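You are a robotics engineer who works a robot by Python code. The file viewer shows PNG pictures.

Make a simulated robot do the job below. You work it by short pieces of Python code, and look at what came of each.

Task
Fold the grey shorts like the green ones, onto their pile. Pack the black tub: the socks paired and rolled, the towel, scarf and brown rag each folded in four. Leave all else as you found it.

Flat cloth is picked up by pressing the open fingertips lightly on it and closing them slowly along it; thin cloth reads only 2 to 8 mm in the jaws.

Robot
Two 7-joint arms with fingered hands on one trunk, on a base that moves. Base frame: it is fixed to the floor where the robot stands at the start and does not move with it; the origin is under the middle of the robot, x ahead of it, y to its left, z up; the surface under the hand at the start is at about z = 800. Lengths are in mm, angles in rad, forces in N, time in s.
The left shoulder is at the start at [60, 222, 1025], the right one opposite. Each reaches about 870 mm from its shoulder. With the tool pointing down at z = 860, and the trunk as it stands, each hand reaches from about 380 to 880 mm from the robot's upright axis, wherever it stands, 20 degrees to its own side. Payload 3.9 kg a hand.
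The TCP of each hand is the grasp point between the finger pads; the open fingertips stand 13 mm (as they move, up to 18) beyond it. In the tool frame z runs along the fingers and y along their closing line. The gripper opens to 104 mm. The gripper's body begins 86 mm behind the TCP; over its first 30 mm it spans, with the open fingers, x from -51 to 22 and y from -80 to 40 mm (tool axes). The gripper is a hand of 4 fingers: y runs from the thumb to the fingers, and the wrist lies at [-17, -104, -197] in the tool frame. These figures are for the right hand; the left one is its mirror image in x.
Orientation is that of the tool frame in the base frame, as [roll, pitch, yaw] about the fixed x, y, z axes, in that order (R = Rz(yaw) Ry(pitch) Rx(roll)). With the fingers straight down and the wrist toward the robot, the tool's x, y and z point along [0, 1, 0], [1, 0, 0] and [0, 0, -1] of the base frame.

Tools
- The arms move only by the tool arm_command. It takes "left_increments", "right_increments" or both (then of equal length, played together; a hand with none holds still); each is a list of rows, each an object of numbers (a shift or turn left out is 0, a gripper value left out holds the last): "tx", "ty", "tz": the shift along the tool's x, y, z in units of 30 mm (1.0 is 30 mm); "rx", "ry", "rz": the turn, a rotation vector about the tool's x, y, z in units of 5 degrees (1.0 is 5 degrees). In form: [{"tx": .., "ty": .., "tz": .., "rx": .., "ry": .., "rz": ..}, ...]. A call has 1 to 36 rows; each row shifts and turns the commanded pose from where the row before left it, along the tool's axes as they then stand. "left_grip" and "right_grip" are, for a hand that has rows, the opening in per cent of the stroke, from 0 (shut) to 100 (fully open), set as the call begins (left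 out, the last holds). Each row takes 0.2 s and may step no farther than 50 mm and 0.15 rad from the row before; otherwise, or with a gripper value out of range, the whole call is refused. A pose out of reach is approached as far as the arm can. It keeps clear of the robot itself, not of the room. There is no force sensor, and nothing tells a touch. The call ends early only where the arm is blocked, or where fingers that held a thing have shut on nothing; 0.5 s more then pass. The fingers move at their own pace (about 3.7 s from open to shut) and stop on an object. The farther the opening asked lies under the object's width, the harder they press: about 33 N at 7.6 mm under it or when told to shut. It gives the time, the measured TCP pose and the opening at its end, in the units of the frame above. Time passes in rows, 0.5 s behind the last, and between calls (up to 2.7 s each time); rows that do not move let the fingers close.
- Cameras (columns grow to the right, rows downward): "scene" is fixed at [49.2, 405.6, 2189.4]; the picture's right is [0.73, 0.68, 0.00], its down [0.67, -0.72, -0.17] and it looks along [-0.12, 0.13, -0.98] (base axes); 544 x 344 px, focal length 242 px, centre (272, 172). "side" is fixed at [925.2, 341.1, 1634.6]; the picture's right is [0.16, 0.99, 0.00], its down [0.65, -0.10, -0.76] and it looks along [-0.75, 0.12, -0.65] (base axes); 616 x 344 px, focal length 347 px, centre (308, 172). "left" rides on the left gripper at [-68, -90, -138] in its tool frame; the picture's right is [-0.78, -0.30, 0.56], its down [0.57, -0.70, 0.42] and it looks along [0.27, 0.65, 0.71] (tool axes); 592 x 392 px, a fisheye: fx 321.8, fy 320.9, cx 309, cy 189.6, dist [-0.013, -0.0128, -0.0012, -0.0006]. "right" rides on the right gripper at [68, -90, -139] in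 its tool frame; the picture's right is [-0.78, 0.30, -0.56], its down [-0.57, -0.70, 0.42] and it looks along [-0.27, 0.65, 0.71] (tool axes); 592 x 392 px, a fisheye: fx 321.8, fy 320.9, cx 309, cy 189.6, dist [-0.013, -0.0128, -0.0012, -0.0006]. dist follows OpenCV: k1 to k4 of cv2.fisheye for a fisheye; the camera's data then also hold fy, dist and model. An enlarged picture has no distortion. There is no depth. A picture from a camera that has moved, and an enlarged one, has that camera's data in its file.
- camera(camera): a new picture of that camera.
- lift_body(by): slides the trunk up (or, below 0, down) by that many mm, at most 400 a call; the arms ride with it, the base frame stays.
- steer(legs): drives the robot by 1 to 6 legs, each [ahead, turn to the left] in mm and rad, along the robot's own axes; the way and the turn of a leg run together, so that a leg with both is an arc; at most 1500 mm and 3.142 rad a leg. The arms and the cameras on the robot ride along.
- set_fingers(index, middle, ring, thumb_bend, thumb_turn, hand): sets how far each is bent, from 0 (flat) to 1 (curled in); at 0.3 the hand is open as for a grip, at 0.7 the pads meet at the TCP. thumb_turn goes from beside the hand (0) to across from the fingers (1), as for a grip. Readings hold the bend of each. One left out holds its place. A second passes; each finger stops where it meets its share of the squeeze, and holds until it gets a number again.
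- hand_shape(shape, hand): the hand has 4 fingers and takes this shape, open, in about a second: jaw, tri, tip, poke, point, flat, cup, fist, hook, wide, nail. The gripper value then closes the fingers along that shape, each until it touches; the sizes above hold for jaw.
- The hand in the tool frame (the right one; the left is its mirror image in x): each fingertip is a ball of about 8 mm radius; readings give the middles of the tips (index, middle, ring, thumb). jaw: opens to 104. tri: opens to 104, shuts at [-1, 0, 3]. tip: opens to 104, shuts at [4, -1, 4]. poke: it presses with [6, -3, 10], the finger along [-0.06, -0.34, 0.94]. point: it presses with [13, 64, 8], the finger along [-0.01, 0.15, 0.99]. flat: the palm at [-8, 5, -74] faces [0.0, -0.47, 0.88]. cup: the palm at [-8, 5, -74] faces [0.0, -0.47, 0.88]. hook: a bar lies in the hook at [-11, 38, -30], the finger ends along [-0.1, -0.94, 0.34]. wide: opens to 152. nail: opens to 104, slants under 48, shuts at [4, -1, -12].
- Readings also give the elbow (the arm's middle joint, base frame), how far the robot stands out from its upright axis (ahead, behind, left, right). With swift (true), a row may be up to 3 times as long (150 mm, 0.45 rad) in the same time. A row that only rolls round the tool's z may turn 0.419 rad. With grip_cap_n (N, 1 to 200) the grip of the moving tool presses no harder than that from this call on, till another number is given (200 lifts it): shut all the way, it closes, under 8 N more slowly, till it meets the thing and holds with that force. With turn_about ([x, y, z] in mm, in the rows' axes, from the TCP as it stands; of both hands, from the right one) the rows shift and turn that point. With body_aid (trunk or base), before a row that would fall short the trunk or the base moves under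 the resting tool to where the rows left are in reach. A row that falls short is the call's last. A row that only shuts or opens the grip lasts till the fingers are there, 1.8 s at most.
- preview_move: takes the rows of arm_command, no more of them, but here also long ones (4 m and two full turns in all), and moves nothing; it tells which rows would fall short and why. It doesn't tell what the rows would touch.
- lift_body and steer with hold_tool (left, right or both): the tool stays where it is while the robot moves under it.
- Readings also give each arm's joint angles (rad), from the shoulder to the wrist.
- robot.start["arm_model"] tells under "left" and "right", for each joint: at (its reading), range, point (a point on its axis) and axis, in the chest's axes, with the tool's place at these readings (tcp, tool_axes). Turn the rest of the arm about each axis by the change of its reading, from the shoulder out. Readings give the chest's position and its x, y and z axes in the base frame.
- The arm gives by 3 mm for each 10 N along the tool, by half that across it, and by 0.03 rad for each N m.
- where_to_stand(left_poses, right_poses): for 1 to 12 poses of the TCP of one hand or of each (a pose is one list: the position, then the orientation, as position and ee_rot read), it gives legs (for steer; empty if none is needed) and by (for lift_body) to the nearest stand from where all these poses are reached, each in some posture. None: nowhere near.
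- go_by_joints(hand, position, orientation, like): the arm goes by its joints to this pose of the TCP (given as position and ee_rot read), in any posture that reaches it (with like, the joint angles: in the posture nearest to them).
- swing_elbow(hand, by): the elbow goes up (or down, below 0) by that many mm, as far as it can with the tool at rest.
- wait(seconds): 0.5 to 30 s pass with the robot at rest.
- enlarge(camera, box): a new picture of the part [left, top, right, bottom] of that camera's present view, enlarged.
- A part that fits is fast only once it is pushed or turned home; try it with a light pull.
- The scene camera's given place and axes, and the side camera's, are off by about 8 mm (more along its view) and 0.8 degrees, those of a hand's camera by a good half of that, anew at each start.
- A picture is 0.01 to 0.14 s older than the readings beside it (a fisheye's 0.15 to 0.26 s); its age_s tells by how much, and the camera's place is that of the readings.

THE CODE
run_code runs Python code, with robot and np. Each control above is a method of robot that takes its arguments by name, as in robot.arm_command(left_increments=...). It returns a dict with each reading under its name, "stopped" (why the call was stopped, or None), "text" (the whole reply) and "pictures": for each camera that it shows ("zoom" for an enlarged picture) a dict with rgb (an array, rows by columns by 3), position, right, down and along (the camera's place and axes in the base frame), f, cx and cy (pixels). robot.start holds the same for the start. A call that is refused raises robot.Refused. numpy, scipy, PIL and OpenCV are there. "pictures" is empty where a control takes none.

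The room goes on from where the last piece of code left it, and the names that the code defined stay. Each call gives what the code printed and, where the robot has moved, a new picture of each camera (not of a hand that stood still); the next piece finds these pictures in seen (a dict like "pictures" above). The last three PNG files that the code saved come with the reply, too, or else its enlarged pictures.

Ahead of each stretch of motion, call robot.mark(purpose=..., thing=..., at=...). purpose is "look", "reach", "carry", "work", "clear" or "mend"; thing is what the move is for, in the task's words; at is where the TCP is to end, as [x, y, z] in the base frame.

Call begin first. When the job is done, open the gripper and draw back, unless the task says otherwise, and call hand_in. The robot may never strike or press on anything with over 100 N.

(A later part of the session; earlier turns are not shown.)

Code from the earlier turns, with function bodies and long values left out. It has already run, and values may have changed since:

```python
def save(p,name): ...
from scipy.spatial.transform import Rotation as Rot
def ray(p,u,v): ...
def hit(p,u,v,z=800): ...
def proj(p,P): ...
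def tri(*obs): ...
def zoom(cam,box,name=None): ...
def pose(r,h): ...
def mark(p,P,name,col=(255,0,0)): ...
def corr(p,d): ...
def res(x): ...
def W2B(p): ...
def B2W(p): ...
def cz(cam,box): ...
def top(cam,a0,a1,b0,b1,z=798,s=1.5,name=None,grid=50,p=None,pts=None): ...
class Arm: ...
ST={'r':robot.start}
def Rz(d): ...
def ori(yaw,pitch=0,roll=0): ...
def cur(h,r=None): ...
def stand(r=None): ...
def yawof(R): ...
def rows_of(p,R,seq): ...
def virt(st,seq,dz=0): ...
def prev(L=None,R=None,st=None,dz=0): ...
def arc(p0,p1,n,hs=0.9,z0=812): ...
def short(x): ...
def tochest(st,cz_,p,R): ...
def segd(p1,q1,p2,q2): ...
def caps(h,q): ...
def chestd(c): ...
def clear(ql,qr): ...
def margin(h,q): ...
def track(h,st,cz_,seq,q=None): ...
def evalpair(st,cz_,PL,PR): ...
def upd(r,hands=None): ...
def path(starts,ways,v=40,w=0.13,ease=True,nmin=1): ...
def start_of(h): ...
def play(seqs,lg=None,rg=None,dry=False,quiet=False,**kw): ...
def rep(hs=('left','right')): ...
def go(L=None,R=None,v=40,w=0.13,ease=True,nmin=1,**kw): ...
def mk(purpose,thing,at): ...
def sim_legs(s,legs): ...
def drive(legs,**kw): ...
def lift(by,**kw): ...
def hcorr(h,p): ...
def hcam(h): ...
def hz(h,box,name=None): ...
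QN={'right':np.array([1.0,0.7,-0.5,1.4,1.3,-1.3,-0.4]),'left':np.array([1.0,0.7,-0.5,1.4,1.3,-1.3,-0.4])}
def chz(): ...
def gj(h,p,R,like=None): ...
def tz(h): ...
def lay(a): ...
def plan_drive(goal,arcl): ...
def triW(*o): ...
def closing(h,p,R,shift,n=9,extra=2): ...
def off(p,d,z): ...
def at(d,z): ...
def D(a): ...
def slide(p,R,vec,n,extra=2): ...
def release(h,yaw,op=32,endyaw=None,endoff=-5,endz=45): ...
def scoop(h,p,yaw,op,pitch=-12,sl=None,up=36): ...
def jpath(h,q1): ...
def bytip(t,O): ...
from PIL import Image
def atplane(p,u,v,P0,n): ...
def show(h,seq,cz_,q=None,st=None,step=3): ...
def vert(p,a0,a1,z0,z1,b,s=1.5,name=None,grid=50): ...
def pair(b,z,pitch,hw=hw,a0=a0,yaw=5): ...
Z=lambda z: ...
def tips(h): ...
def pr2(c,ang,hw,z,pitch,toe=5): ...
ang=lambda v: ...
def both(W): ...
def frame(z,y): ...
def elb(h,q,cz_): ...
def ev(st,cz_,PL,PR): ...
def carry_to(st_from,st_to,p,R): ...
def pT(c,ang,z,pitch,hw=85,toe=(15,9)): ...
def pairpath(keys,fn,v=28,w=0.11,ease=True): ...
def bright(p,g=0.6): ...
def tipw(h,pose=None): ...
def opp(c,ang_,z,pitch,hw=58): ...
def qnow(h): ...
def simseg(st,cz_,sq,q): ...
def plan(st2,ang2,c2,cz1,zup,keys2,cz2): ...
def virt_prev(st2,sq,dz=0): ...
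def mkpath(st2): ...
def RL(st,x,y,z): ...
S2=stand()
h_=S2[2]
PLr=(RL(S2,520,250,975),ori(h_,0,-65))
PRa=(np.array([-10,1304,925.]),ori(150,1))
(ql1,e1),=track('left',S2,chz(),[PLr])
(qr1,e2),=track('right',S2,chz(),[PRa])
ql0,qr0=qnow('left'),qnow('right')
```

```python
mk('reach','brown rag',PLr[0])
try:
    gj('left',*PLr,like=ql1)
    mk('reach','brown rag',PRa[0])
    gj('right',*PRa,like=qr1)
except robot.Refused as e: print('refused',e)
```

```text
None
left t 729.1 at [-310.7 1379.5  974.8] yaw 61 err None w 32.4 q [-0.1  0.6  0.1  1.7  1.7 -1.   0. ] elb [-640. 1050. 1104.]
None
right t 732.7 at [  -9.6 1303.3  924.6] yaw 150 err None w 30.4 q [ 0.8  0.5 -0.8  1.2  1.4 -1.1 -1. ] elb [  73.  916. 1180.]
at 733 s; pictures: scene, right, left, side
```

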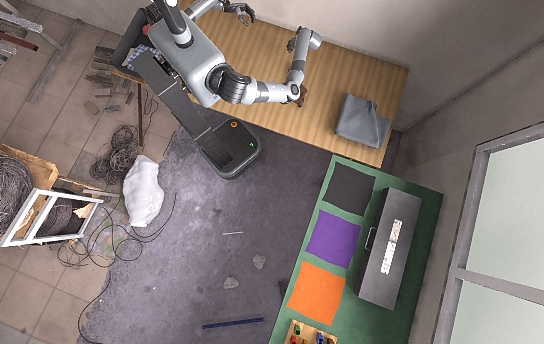

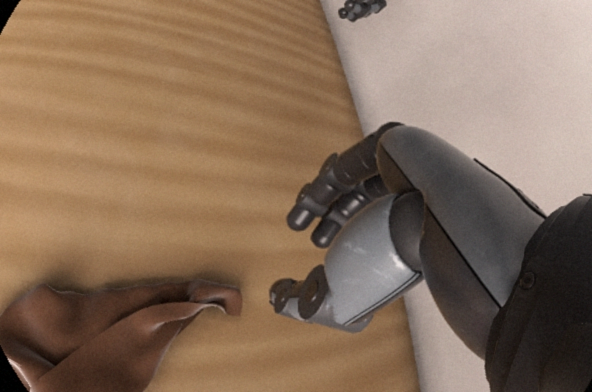

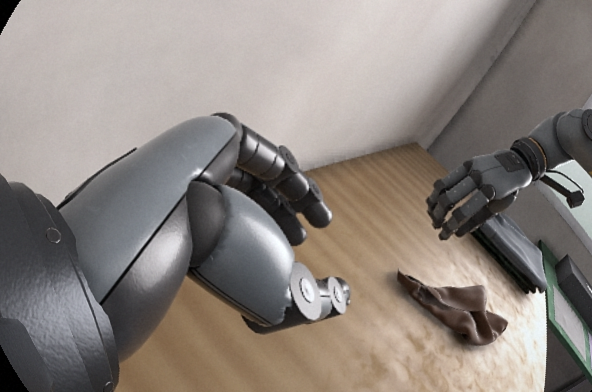

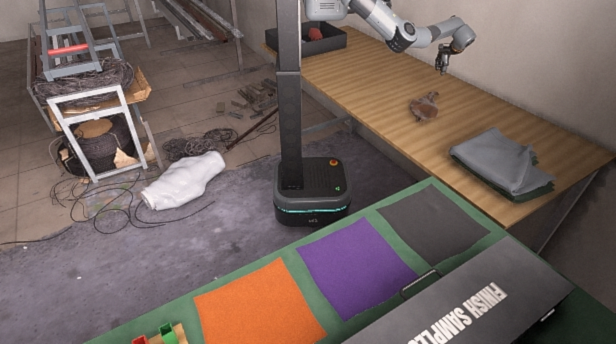

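```python
a=hz('left',[385,250,470,335]); b=hz('right',[150,245,260,355]); Image.fromarray(bright(a,.7)).save('t1.png'); Image.fromarray(bright(b,.7)).save('t2.png')
top('right',-80,100,1200,1380,z=808,s=4,p=b,name='t3.png',grid=20);
```

```text
at 733 s; pictures: t1.png, t2.png, t3.png
```

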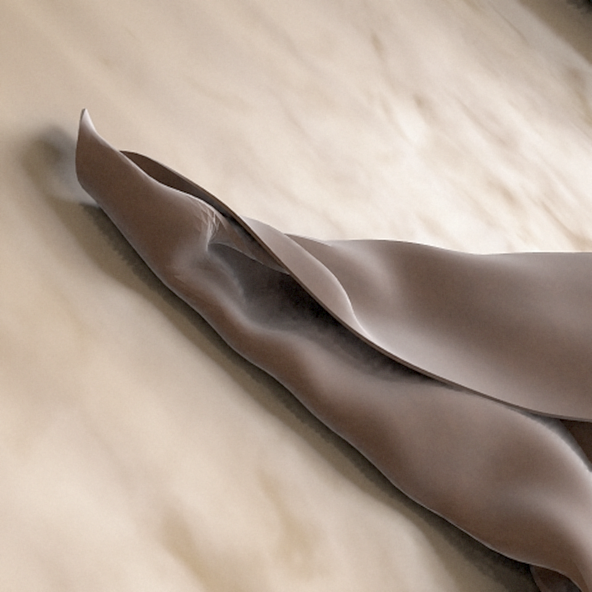

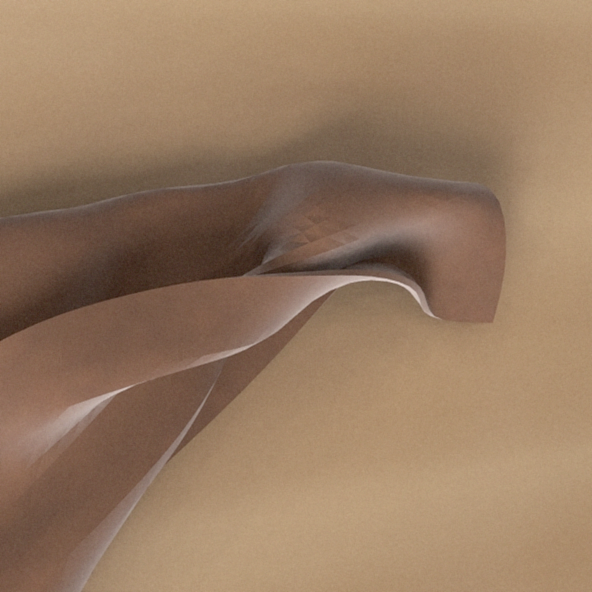

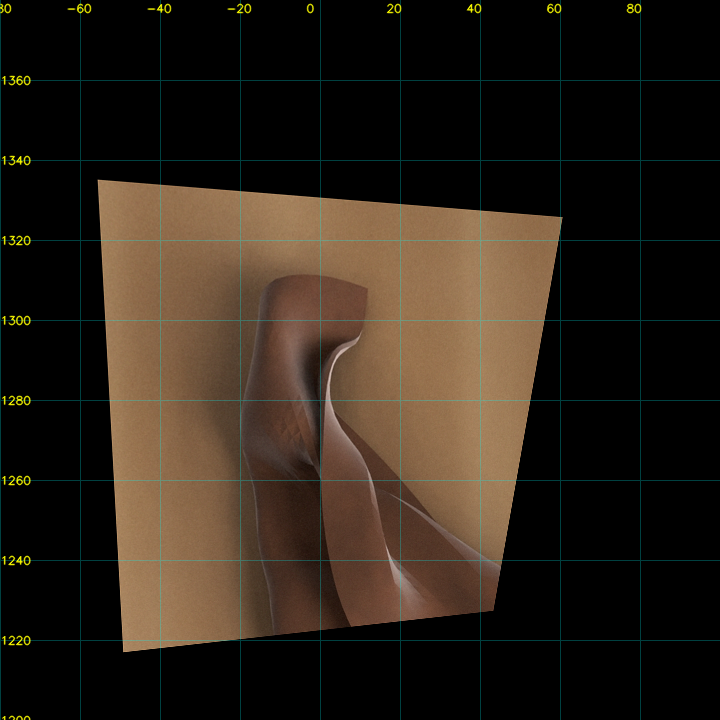

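```python
PA=(np.array([-3,1297,813.]),ori(170,1.5))
mk('reach','brown rag',PA[0])
W=[(PA[0]+[0,0,35],PA[1]),PA]
x=go(R=W,v=22,dry=True)
if x.get('every row is in reach') is not None:
    r=go(R=W,v=22,rg=50); tips('right')
b=hz('right',[170,150,400,380],'t2.png'); a=hz('left',[370,220,470,320],'t1.png')
```

```text
7 rows: right hand would fall short: row 5, 6, 7 (row 5: the arm is stretched; short by 11.0 mm and 0.017 rad; the last pose is in reach with the trunk moved by -50.0 mm; with body_aid the robot looks for a place from which the rows are in reach)
at 733 s; pictures: scene, side, t2.png, t1.png
```

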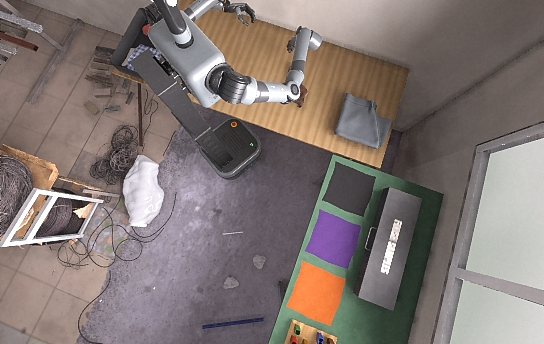

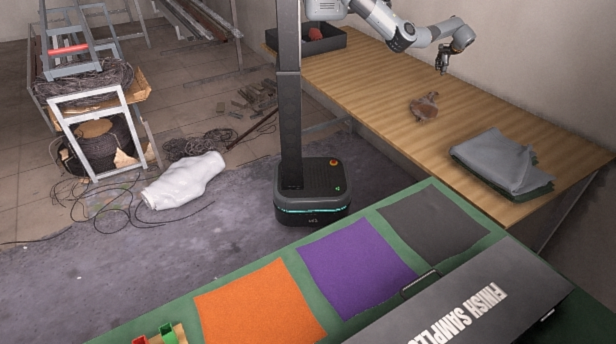

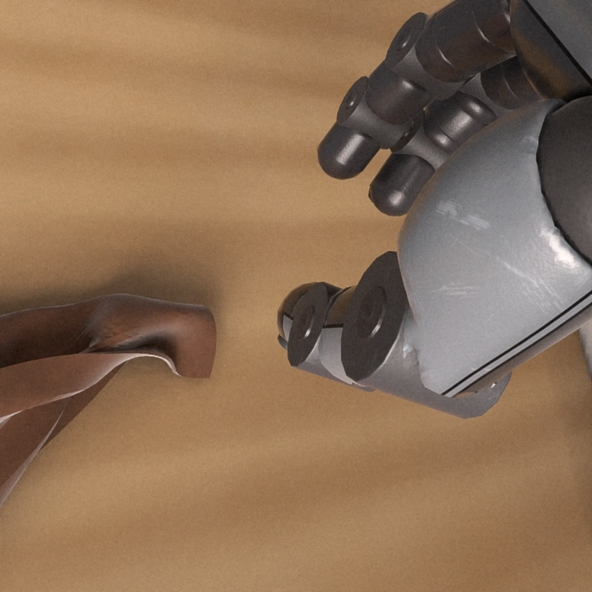

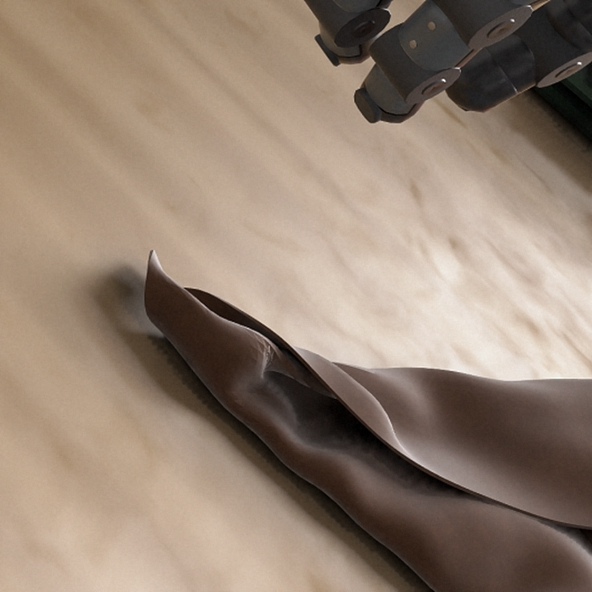

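```python
lift(-60)
W=[(PA[0]+[0,0,28],PA[1]),PA]
x=go(R=W,v=16,w=0.1,dry=True)
if x.get('every row is in reach') is not None:
    r=go(R=W,v=16,w=0.1,rg=50); tips('right')
b=hz('right',[170,150,400,380],'t2.png'); a=hz('left',[370,170,480,290],'t1.png')
```

```text
chest [-618.7, 613.2, 1288.0] None
7 rows: every row is in reach
right t 735.8 at [  -3.5 1296.7  812.8] yaw 170 err [-0.5 -0.3 -0.2] w 51.1 q [ 0.9  0.3 -0.8  0.7  1.6 -1.3 -1.6] elb [  24.  979. 1140.]
right tips [[9.0, 34.5, 4.2], [-11.3, 33.4, 4.3], [-32.8, 33.7, 0.8], [0.1, -34.5, 3.1]] z [809.6 809.5 812.9 808.7]
at 736 s; pictures: scene, right, left, side, t2.png, t1.png
```

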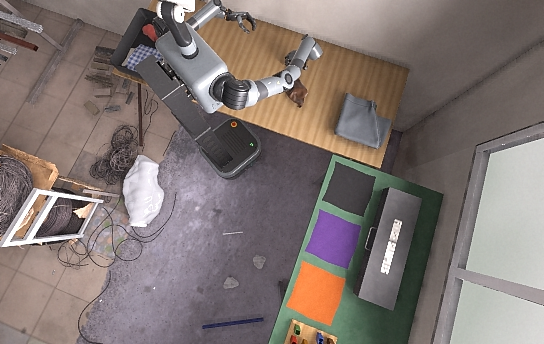

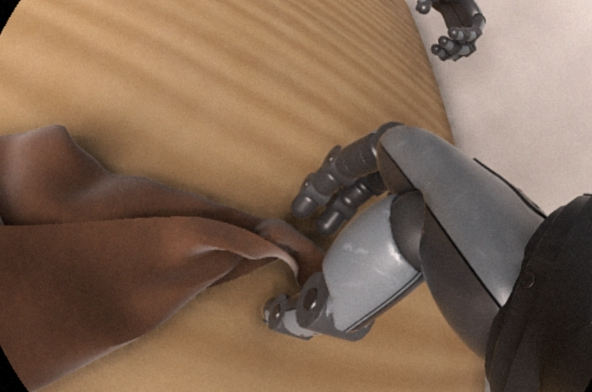

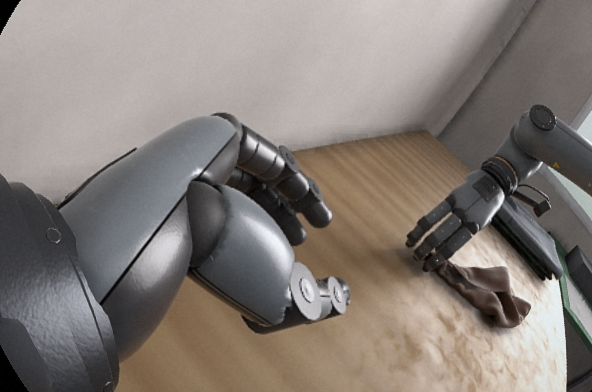

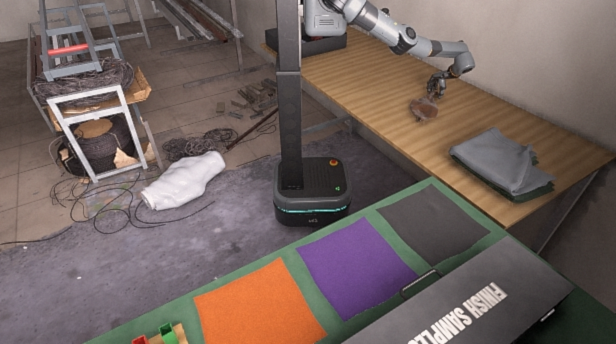

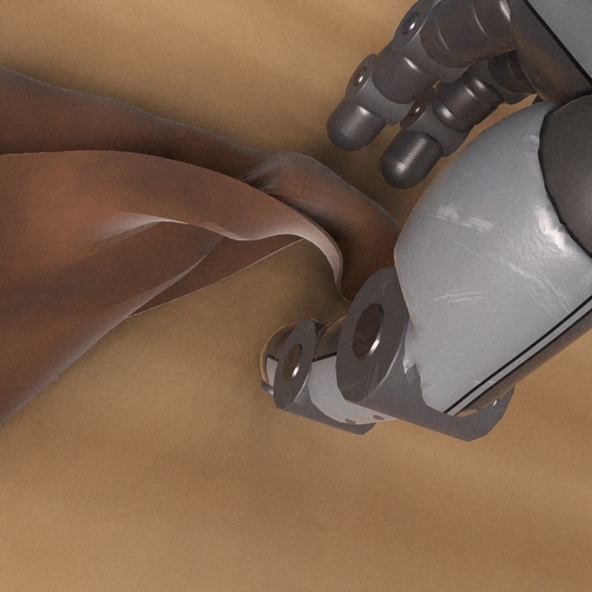

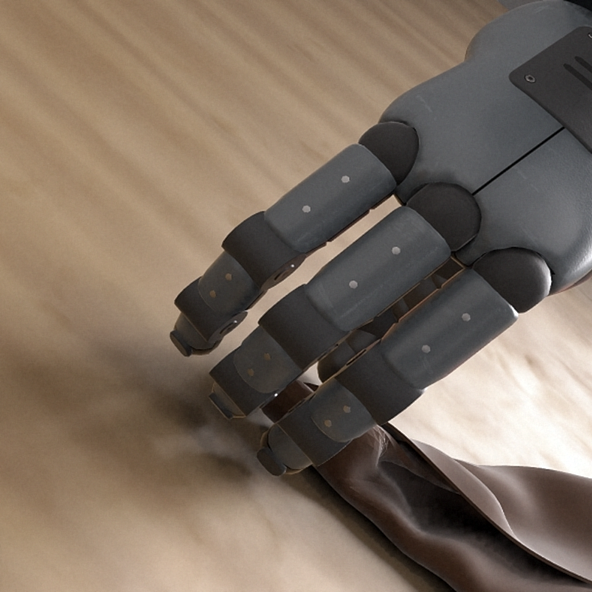

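```python
mk('work','brown rag',(-3,1297,810))
P0=(np.array([-3,1296,810.]),ori(170,2.2))
r=play({'right':[P0]*11},rg=0,grip_cap_n=13)
r=go(R=[(P0[0]+[0,-8,45],ori(166,2))],v=14)
b=hz('right',[170,150,400,380],'t2.png'); a=hz('left',[370,170,480,290],'t1.png')
```

```text
right t 738.4 at [  -1.4 1295.9  812.2] yaw 170 err [ 1.6 -0.1  2.2] w 0.0 q [ 0.9  0.3 -0.8  0.7  1.6 -1.3 -1.6] elb [  23.  980. 1141.]
right t 739.9 at [  -2.6 1288.   854.1] yaw 166 err [ 0.4 -0.  -0.9] w 0.0 q [ 0.8  0.4 -0.8  1.1  1.5 -1.3 -1.4] elb [  62.  938. 1128.]
at 740 s; pictures: scene, right, side, t2.png, t1.png
```

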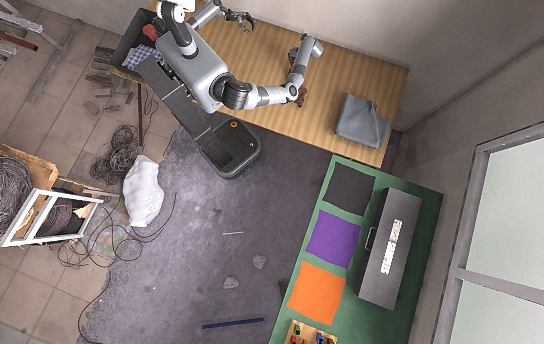

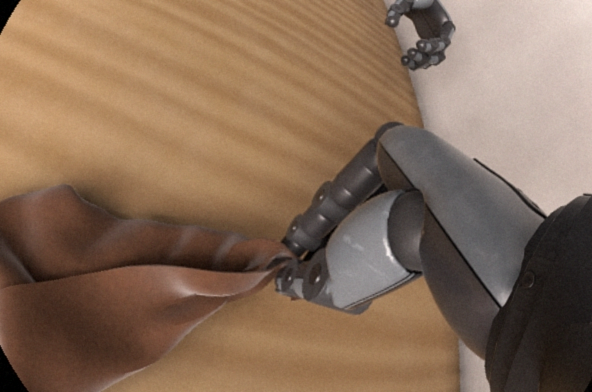

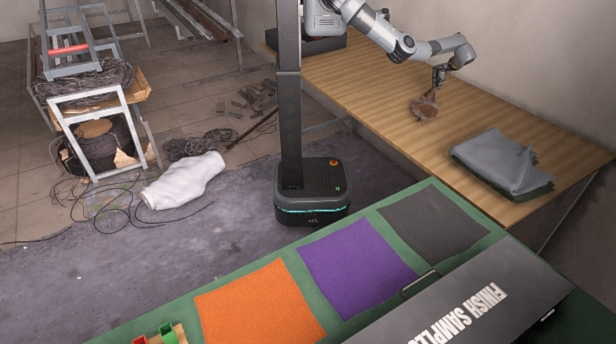

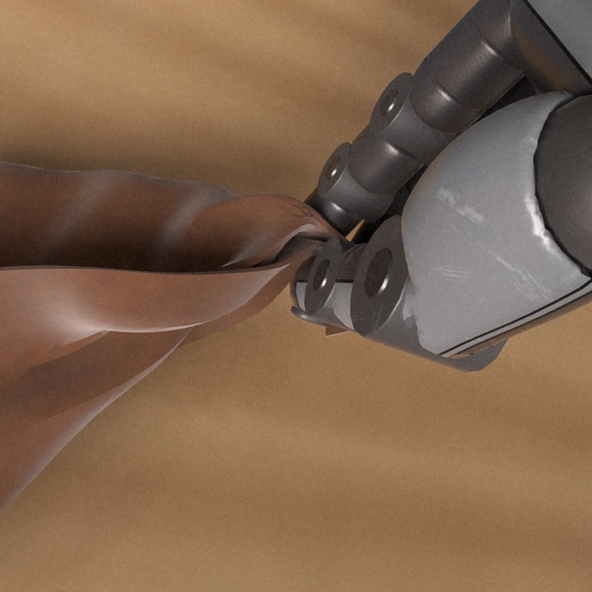

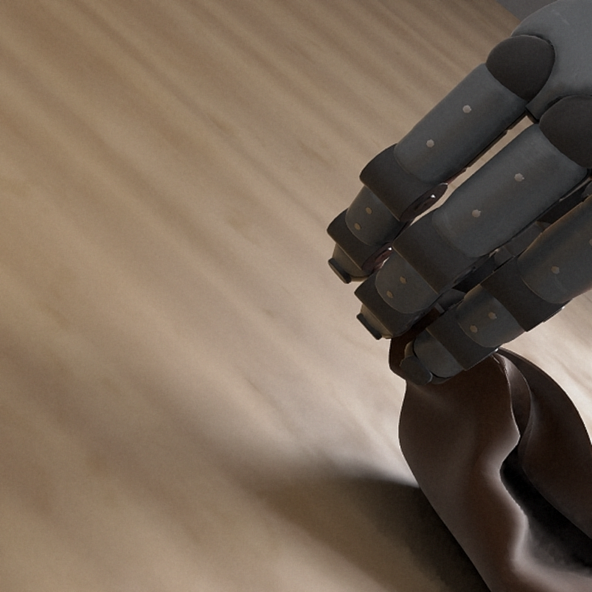

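```python
S2=stand(); h_=S2[2]
Ph=(RL(S2,560,-70,1235),ori(h_+25,0))
mk('work','brown rag',Ph[0])
lift(90)
W=[(np.array([0,1265,1060.]),ori(135,1)),Ph]
x=go(R=W,v=30,w=0.11,dry=True)
if x.get('every row is in reach') is not None:
    r=go(R=W,v=30,w=0.11)
c=cz('side',[385,0,485,125]); Image.fromarray(c['rgb']).save('t3.png')
```

```text
chest [-618.9, 613.9, 1377.4] None
14 rows: every row is in reach
right t 745.3 at [ -12.9 1258.8 1234.9] yaw 86 err [-1.7 -0.9 -0.1] w 0.0 q [ 0.8  0.8 -0.6  2.1  0.8 -1.6  0.7] elb [ 132.  879. 1260.]
at 746 s; pictures: scene, right, left, side, t3.png
```

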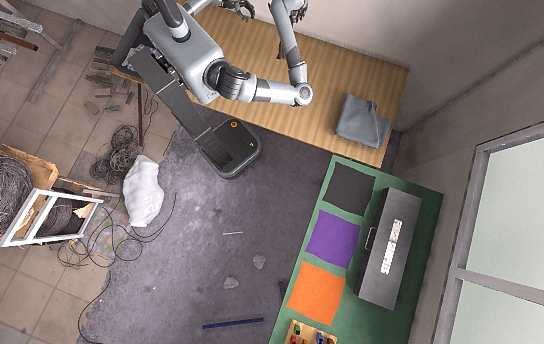

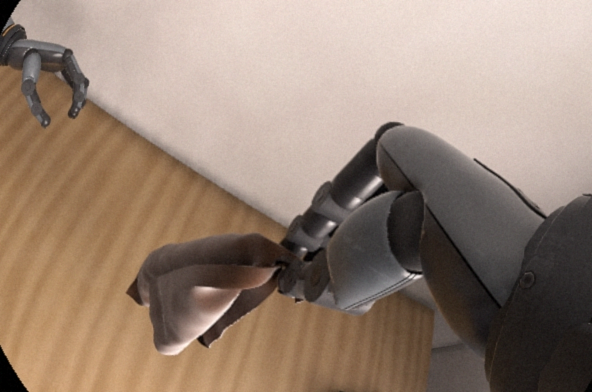

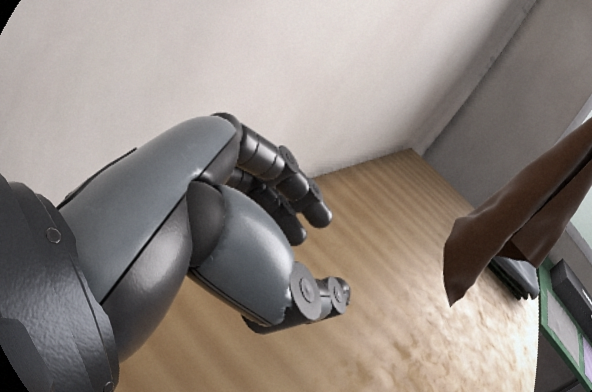

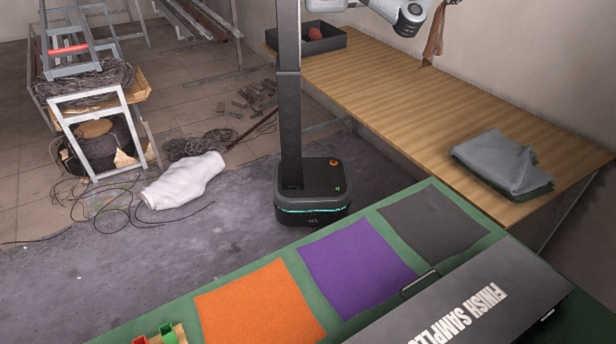

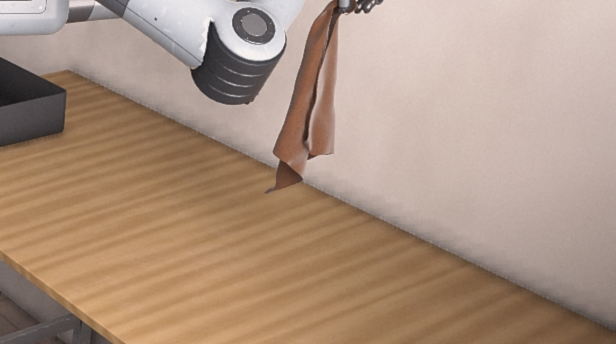

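```python
c=cz('side',[405,0,465,72]); a=hz('left',[420,130,592,320]); b=hz('right',[110,200,310,380])
Image.fromarray(bright(a,.55)).save('t1.png'); Image.fromarray(bright(b,.7)).save('t2.png'); Image.fromarray(c['rgb']).resize((1232,688),Image.LANCZOS).save('t3.png')
```

```text
at 749 s; pictures: t1.png, t2.png, t3.png
```

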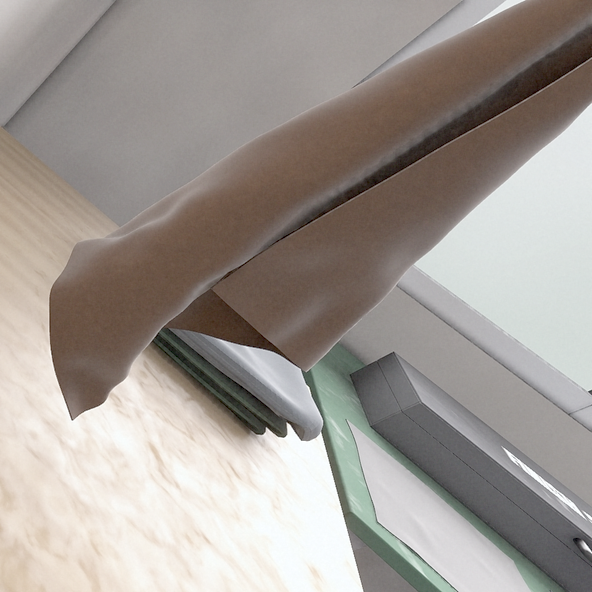

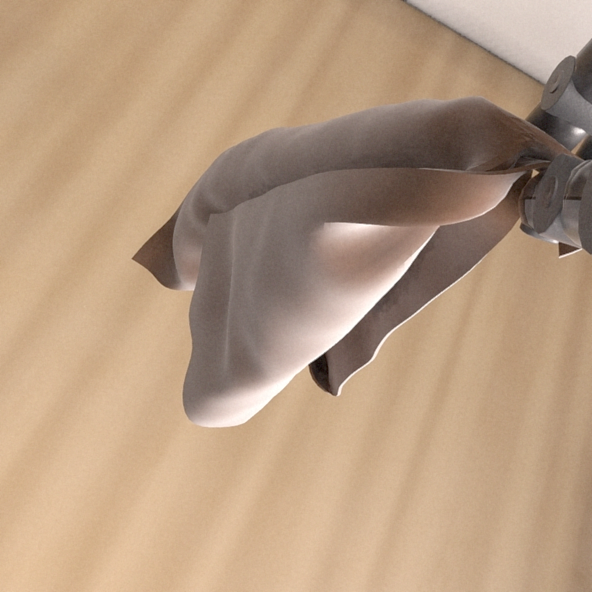

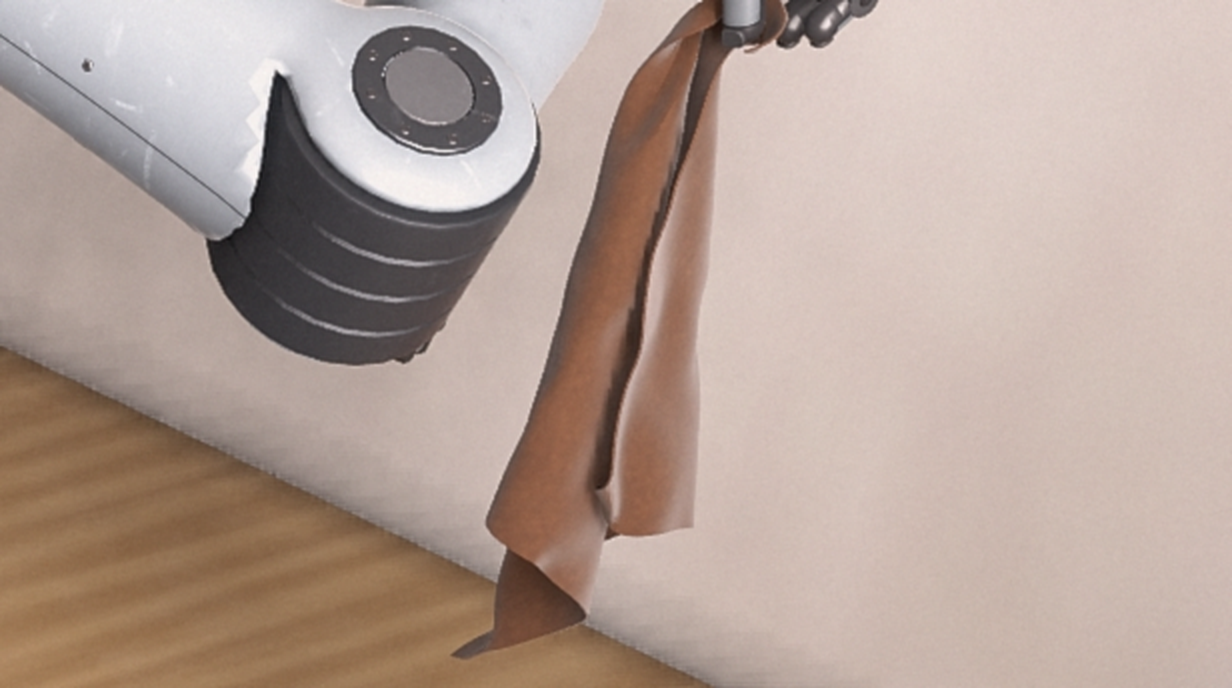

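```python
B_,e=triW((a,211,289),(b,208,216)); print('B',B_,e)
print('C',triW((a,72,420),(b,132,258)),triW((a,72,420),(c,451/2,657/2)))
print('D',triW((b,336,396),(c,597/2,488/2)))
print('loop',triW((a,308,368),(b,205,425)),triW((a,308,368),(c,487/2,525/2)))
def epi(p1,u,v,p2,poly):
    "match a pixel of p1 with a polyline in p2"
    poly=np.array(poly,float); best=None
    for i in range(len(poly)-1):
        for t in np.linspace(0,1,25):
            q=poly[i]+(poly[i+1]-poly[i])*t; X,e=triW((p1,u,v),(p2,*q))
            if best is None or e[0]<best[1]: best=(X,e[0],q)
    return best
ABr=[(208,216),(260,196),(315,174),(350,168),(420,170),(480,174),(525,172)]
for uv in [(240,265),(300,230),(400,172),(500,116),(585,62)]: print('AB',epi(a,*uv,b,ABr))
BCr=[(208,216),(200,262),(189,312),(190,365),(183,400),(195,422)]
for uv in [(235,309),(260,330),(285,352),(303,367)]: print('BC',epi(a,*uv,b,BCr))
# body roll next to B
print(cur('right')[0])
```

```text
B [ -79.1 1254.5 1021.6] [0.7, 0.7]
C (array([ -97.8, 1244.6,  911.9]), [0.4, 0.4]) (array([ -98.3, 1244.9,  912.1]), [0.3, 0.3])
D (array([   1. , 1203.7, 1041.3]), [2.5, 2.5])
loop (array([ -35.6, 1182.4, 1010.3]), [0.5, 0.5]) (array([ -43.4, 1184.9, 1012.2]), [0.2, 0.2])
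AB (array([ -74.6, 1255.4, 1040. ]), 0.0, array([227.5, 208.5]))
AB (array([ -72.2, 1252.1, 1070.7]), 0.0, array([242.7, 202.7]))
AB (array([ -68.9, 1247.2, 1115.3]), 0.0, array([269.2, 192.3]))
AB (array([ -66.8, 1242.5, 1152.5]), 0.1, array([294.4, 182.2]))
AB (array([ -62.6, 1240.2, 1182.2]), 0.1, array([331. , 171.2]))
BC (array([ -73. , 1238.9, 1020. ]), 0.0, array([201.3, 254.3]))
BC (array([ -66.5, 1221.8, 1018.1]), 0.1, array([191.8, 299.5]))
BC (array([ -54. , 1201.7, 1014. ]), 0.1, array([189.9, 360.6]))
BC (array([ -48.6, 1188.8, 1012.5]), 0.0, array([183.3, 398.5]))
[ -12.9 1258.8 1234.9]
at 749 s; pictures: none, as the robot has not moved
```

```python
a=hz('left',[432,205,512,315]); b=hz('right',[118,245,188,315]); c=cz('side',[412,44,452,74])
Image.fromarray(bright(a,.55)).save('t1.png'); Image.fromarray(bright(b,.7)).save('t2.png'); Image.fromarray(bright(c,.7)).resize((1232,688),Image.LANCZOS).save('t3.png')
```

```text
at 749 s; pictures: t1.png, t2.png, t3.png
```

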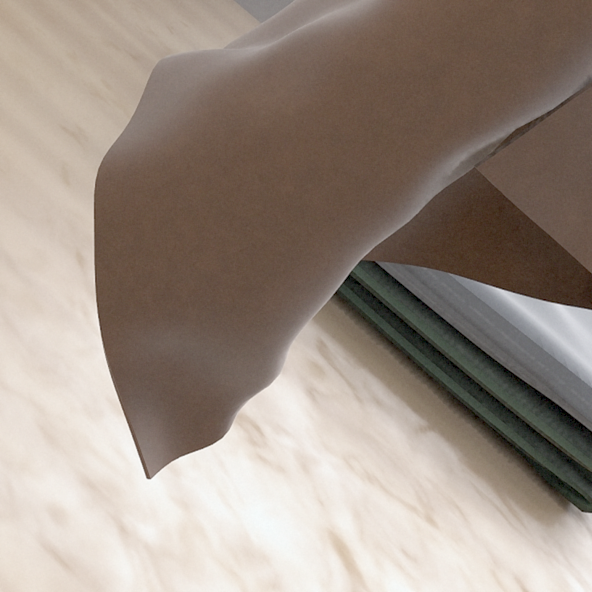

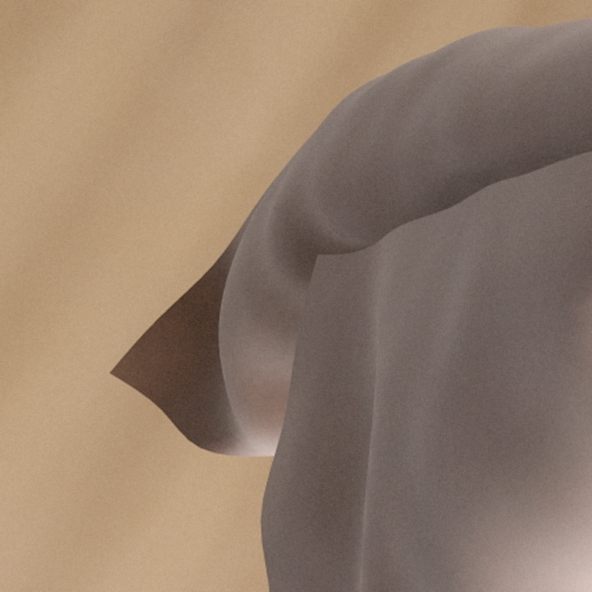

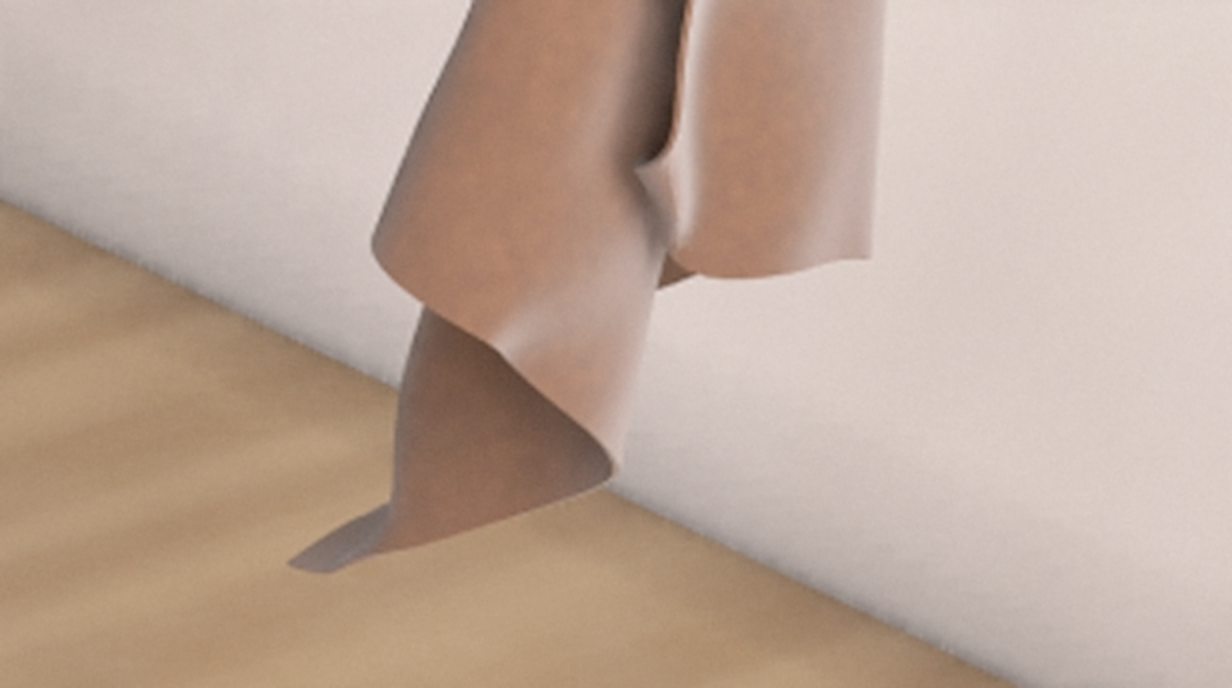

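```python
print('C',triW((a,149,479),(b,110,373)),triW((a,149,479),(c,289/2,563/2)))
CBc=np.array([(289,563),(325,572),(375,555),(450,538),(530,510),(608,482),(614,465),(560,400),(497,348),(425,304),(375,255)])/2
CDc=np.array([(289,563),(340,525),(388,503),(400,495)])/2
CBb=[(110,373),(155,403),(190,440),(215,453),(270,457)]
CDb=[(110,373),(160,316),(215,262),(245,222)]
for uv in [(175,459),(200,448),(225,437),(240,408),(278,376),(295,335)]: 
    print('CB',uv,[x.round(1) if hasattr(x,'round') else x for x in epi(a,*uv,c,CBc)],[x.round(1) if hasattr(x,'round') else x for x in epi(a,*uv,b,CBb)])
for uv in [(135,440),(118,393),(103,335),(96,260),(97,180)]:
    print('CD',uv,[x.round(1) if hasattr(x,'round') else x for x in epi(a,*uv,b,CDb)],[x.round(1) if hasattr(x,'round') else x for x in epi(a,*uv,c,CDc)])
print(epi(c,612/2,475/2,a,[(300,330),(360,262),(440,270),(520,293),(590,308)]))
```

```text
C (array([ -97.9, 1244.2,  911.9]), [0.5, 0.5]) (array([ -98.9, 1245. ,  912.7]), [0.0, 0.0])
CB (175, 459) [array([ -87.6, 1242.2,  915.9]), 0.0, array([161. , 285.6])] [array([ -74.5, 1238.2,  908.2]), 0.0, array([202.5, 446.5])]
CB (200, 448) [array([ -81.2, 1239.2,  919.9]), 0.0, array([168.8, 283.9])] [array([ -74.5, 1237.1,  916.1]), 0.0, array([203.5, 447. ])]
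CB (225, 437) [array([ -75.1, 1236.1,  924.1]), 0.1, array([176. , 281.4])] [array([ -74.3, 1236. ,  923.7]), 0.0, array([205.6, 448.1])]
CB (240, 408) [array([ -66.8, 1237.7,  929.4]), 0.1, array([196.9, 275.4])] [array([ -65.6, 1237.2,  928.7]), 0.0, array([254. , 455.8])]
CB (278, 376) [array([ -53.4, 1235. ,  937.5]), 0.0, array([220.3, 270.1])] [array([ -63.3, 1236.9,  941.9]), 0.9, array([270., 457.])]
CB (295, 335) [array([ -42.5, 1238. ,  945.1]), 0.1, array([250. , 260.2])] [array([ -62.7, 1238.9,  952.6]), 4.6, array([270., 457.])]
CD (135, 440) [array([ -96.5, 1253.8,  916.7]), 0.1, array([151.7, 325.5])] [array([ -97.9, 1254.1,  917.5]), 0.0, array([164.7, 266.5])]
CD (118, 393) [array([ -93.9, 1264.6,  921.8]), 0.1, array([199. , 277.8])] [array([ -94.7, 1264.7,  922.3]), 0.0, array([191. , 252.9])]
CD (103, 335) [array([ -92.1, 1276.8,  930.1]), 0.5, array([245., 222.])] [array([ -92.6, 1273.4,  926.3]), 5.2, array([199.8, 247.7])]
CD (96, 260) [array([ -89.8, 1283.1,  940.6]), 9.3, array([245., 222.])] [array([ -89.9, 1281.2,  931.7]), 14.8, array([200. , 247.5])]
CD (97, 180) [array([ -88.3, 1289. ,  954.4]), 18.2, array([245., 222.])] [array([ -87. , 1288.6,  938.8]), 25.4, array([200. , 247.5])]
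(array([ -17.6, 1237.2,  964.2]), 0.2, array([360., 262.]))
at 749 s; pictures: none, as the robot has not moved
```

```python
Cc=np.array([-98.3,1244.6,912.3]); eB=np.array([32,-7,17.]); eB/=np.linalg.norm(eB); eD=np.array([6,33,18.]); eD/=np.linalg.norm(eD)
nC=np.cross(eB,eD); nC/=np.linalg.norm(nC)
G=Cc+22*eB+22*eD; print(G,nC)
def dirv(az,el): az,el=np.radians([az,el]); return np.array([np.cos(az)*np.cos(el),np.sin(az)*np.cos(el),np.sin(el)])
ql0=qnow('left'); print(ql0,cur('left')[0],chz())
for zaz,zel,yel in [(-12,27,-53),(-15,15,-45),(-20,10,-40),(-25,5,-35)]:
    Rg=frame(dirv(zaz,zel),dirv(36,yel)); 
    sq=path({'left':start_of('left')},{'left':[(G-Rg[:,2]*90,Rg),(G,Rg)]})['left']
    t=track('left',stand(),chz(),sq,q=ql0); q=t[-1][0]
    print(zaz,zel,yel,'y.n',round(Rg[:,1]@nC,2),'q',q.round(1),'e',round(max(x[1] for x in t)),'m',round(min(margin('left',x[0]) for x in t),2),'elb',round(elb('left',q,chz())),'wrist',(G+Rg@[17,-104,-197]).round(),'cam',(G+Rg@[-68,-90,-138]).round(),'clr',round(clear(q,qnow('right'))))
```

```text
[ -75.8 1259.5  932.8] [-0.5 -0.3  0.8]
[-0.1  0.6  0.1  1.7  1.7 -1.   0. ] [-310.6 1379.1 1004.6] 1377.6
-12 27 -53 y.n -1.0 q [ 0.   0.1 -0.2  1.3  1.8 -0.8  0.9] e 0 m 0.49 elb 1090 wrist [-298. 1244.  920.] cam [-241. 1316.  969.] clr 115
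-15 15 -45 y.n -0.98 q [ 0.   0.2 -0.4  1.5  1.5 -0.6  1.1] e 0 m 0.62 elb 1094 wrist [-297. 1243.  955.] cam [-231. 1306. 1006.] clr 134
-20 10 -40 y.n -0.96 q [ 0.   0.3 -0.5  1.5  1.5 -0.6  1. ] e 0 m 0.65 elb 1096 wrist [-297. 1253.  964.] cam [-225. 1304. 1020.] clr 137
-25 5 -35 y.n -0.93 q [ 0.1  0.3 -0.5  1.5  1.4 -0.6  0.9] e 0 m 0.67 elb 1098 wrist [-296. 1263.  970.] cam [-220. 1299. 1030.] clr 138
at 749 s; pictures: none, as the robot has not moved
```

```python
Rg=frame(dirv(-15,17),dirv(36,-46)); G=Cc+20*eB+20*eD
mk('reach','brown rag',G)
W=[(G-Rg[:,2]*150+[0,25,55],Rot.from_matrix(Rg).as_matrix()),(G-Rg[:,2]*58,Rg)]
s=path({'left':start_of('left')},{'left':W},v=28,w=0.11)
x=play(s,dry=True)
if x.get('every row is in reach') is not None:
    r=play(s,lg=42)
```

```text
17 rows: every row is in reach
left t 752.4 at [-131.  1272.8  913.8] yaw 51 err [ 0.4  0.3 -0.2] w 42.9 q [-0.   0.2 -0.3  1.4  1.7 -0.7  0.9] elb [-548. 1013. 1094.]
at 752 s; pictures: scene, left, side
```

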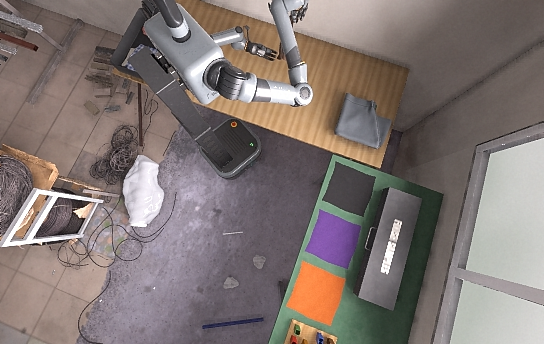

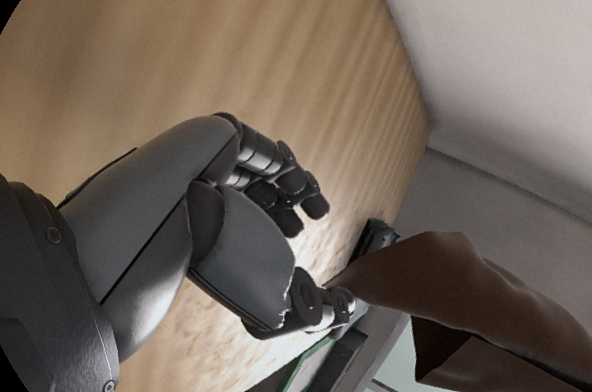

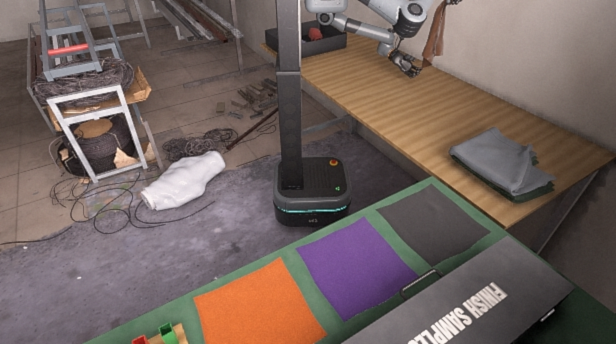

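```python
a=hz('left',[250,150,480,380]); b=hz('right',[60,190,220,350]); c=cz('side',[400,36,452,78])
Image.fromarray(bright(a,.55)).save('t1.png'); Image.fromarray(bright(b,.7)).save('t2.png'); Image.fromarray(bright(c,.7)).resize((1232,688),Image.LANCZOS).save('t3.png')
print(proj(a,W2B(np.array([Cc,G]))),proj(b,W2B(np.array([Cc,G]))))
```

```text
[[149.9 278.3]
 [237.2 260.2]] [[331.3 294.3]
 [387.2 280.2]]
at 752 s; pictures: t1.png, t2.png, t3.png
```

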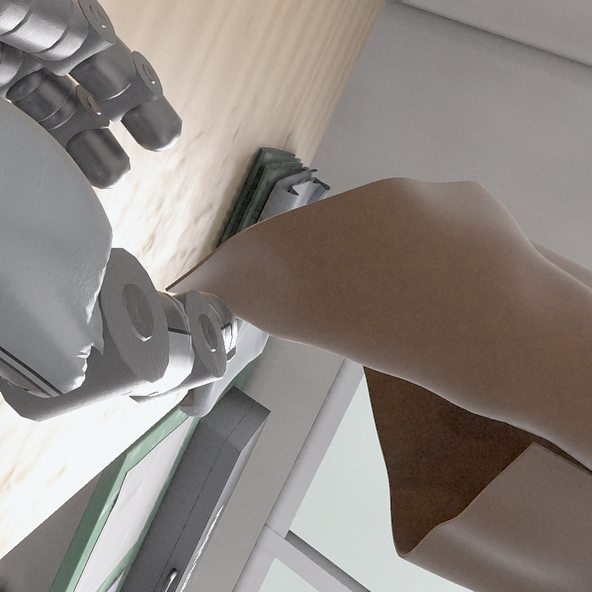

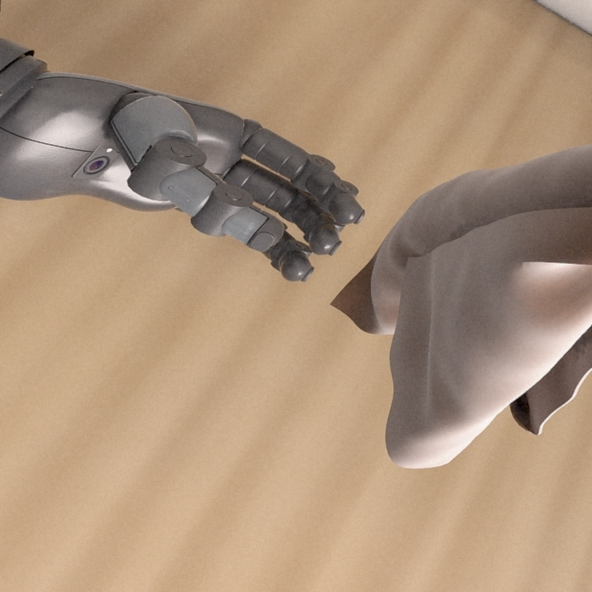

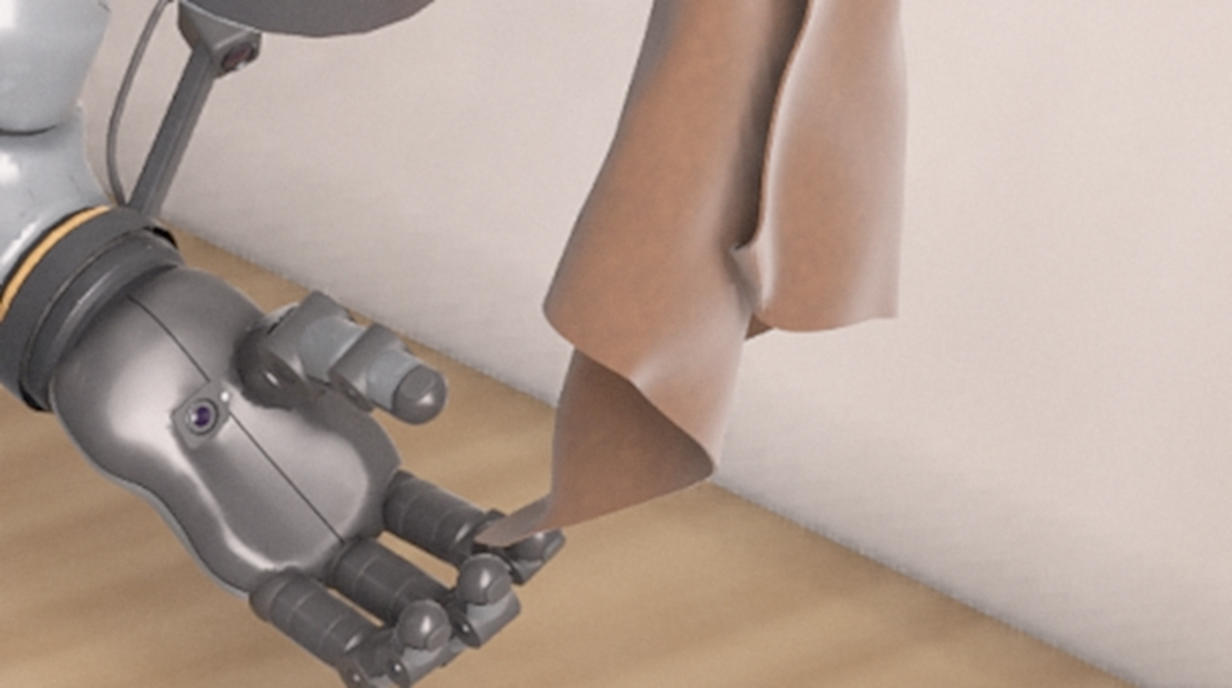

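```python
C2,e=triW((a,167,290),(b,330,304)); print(C2,e,triW((a,167,290),(c,475/2,540/2)))
d=C2-Cc; print(d)
if np.linalg.norm(d)<12:
    G=G+d
    r=go(L=[(G,Rg)],v=16)
    a=hz('left',[230,140,460,370]); b=hz('right',[60,190,220,350]); c=cz('side',[400,36,452,78])
    Image.fromarray(bright(a,.55)).save('t1.png'); Image.fromarray(bright(b,.7)).save('t2.png'); Image.fromarray(bright(c,.7)).resize((1232,688),Image.LANCZOS).save('t3.png')
```

```text
[ -95.2 1241.   917.6] [1.9, 1.9] (array([ -93.2, 1239.8,  915.5]), [2.8, 2.8])
[ 3.1 -3.6  5.3]
left t 754.0 at [ -74.4 1255.1  937.2] yaw 51 err [0.3 0.6 0.9] w 42.9 q [ 0.   0.2 -0.4  1.5  1.6 -0.6  1.1] elb [-539. 1025. 1095.]
at 754 s; pictures: scene, left, side, t1.png, t2.png, t3.png
```

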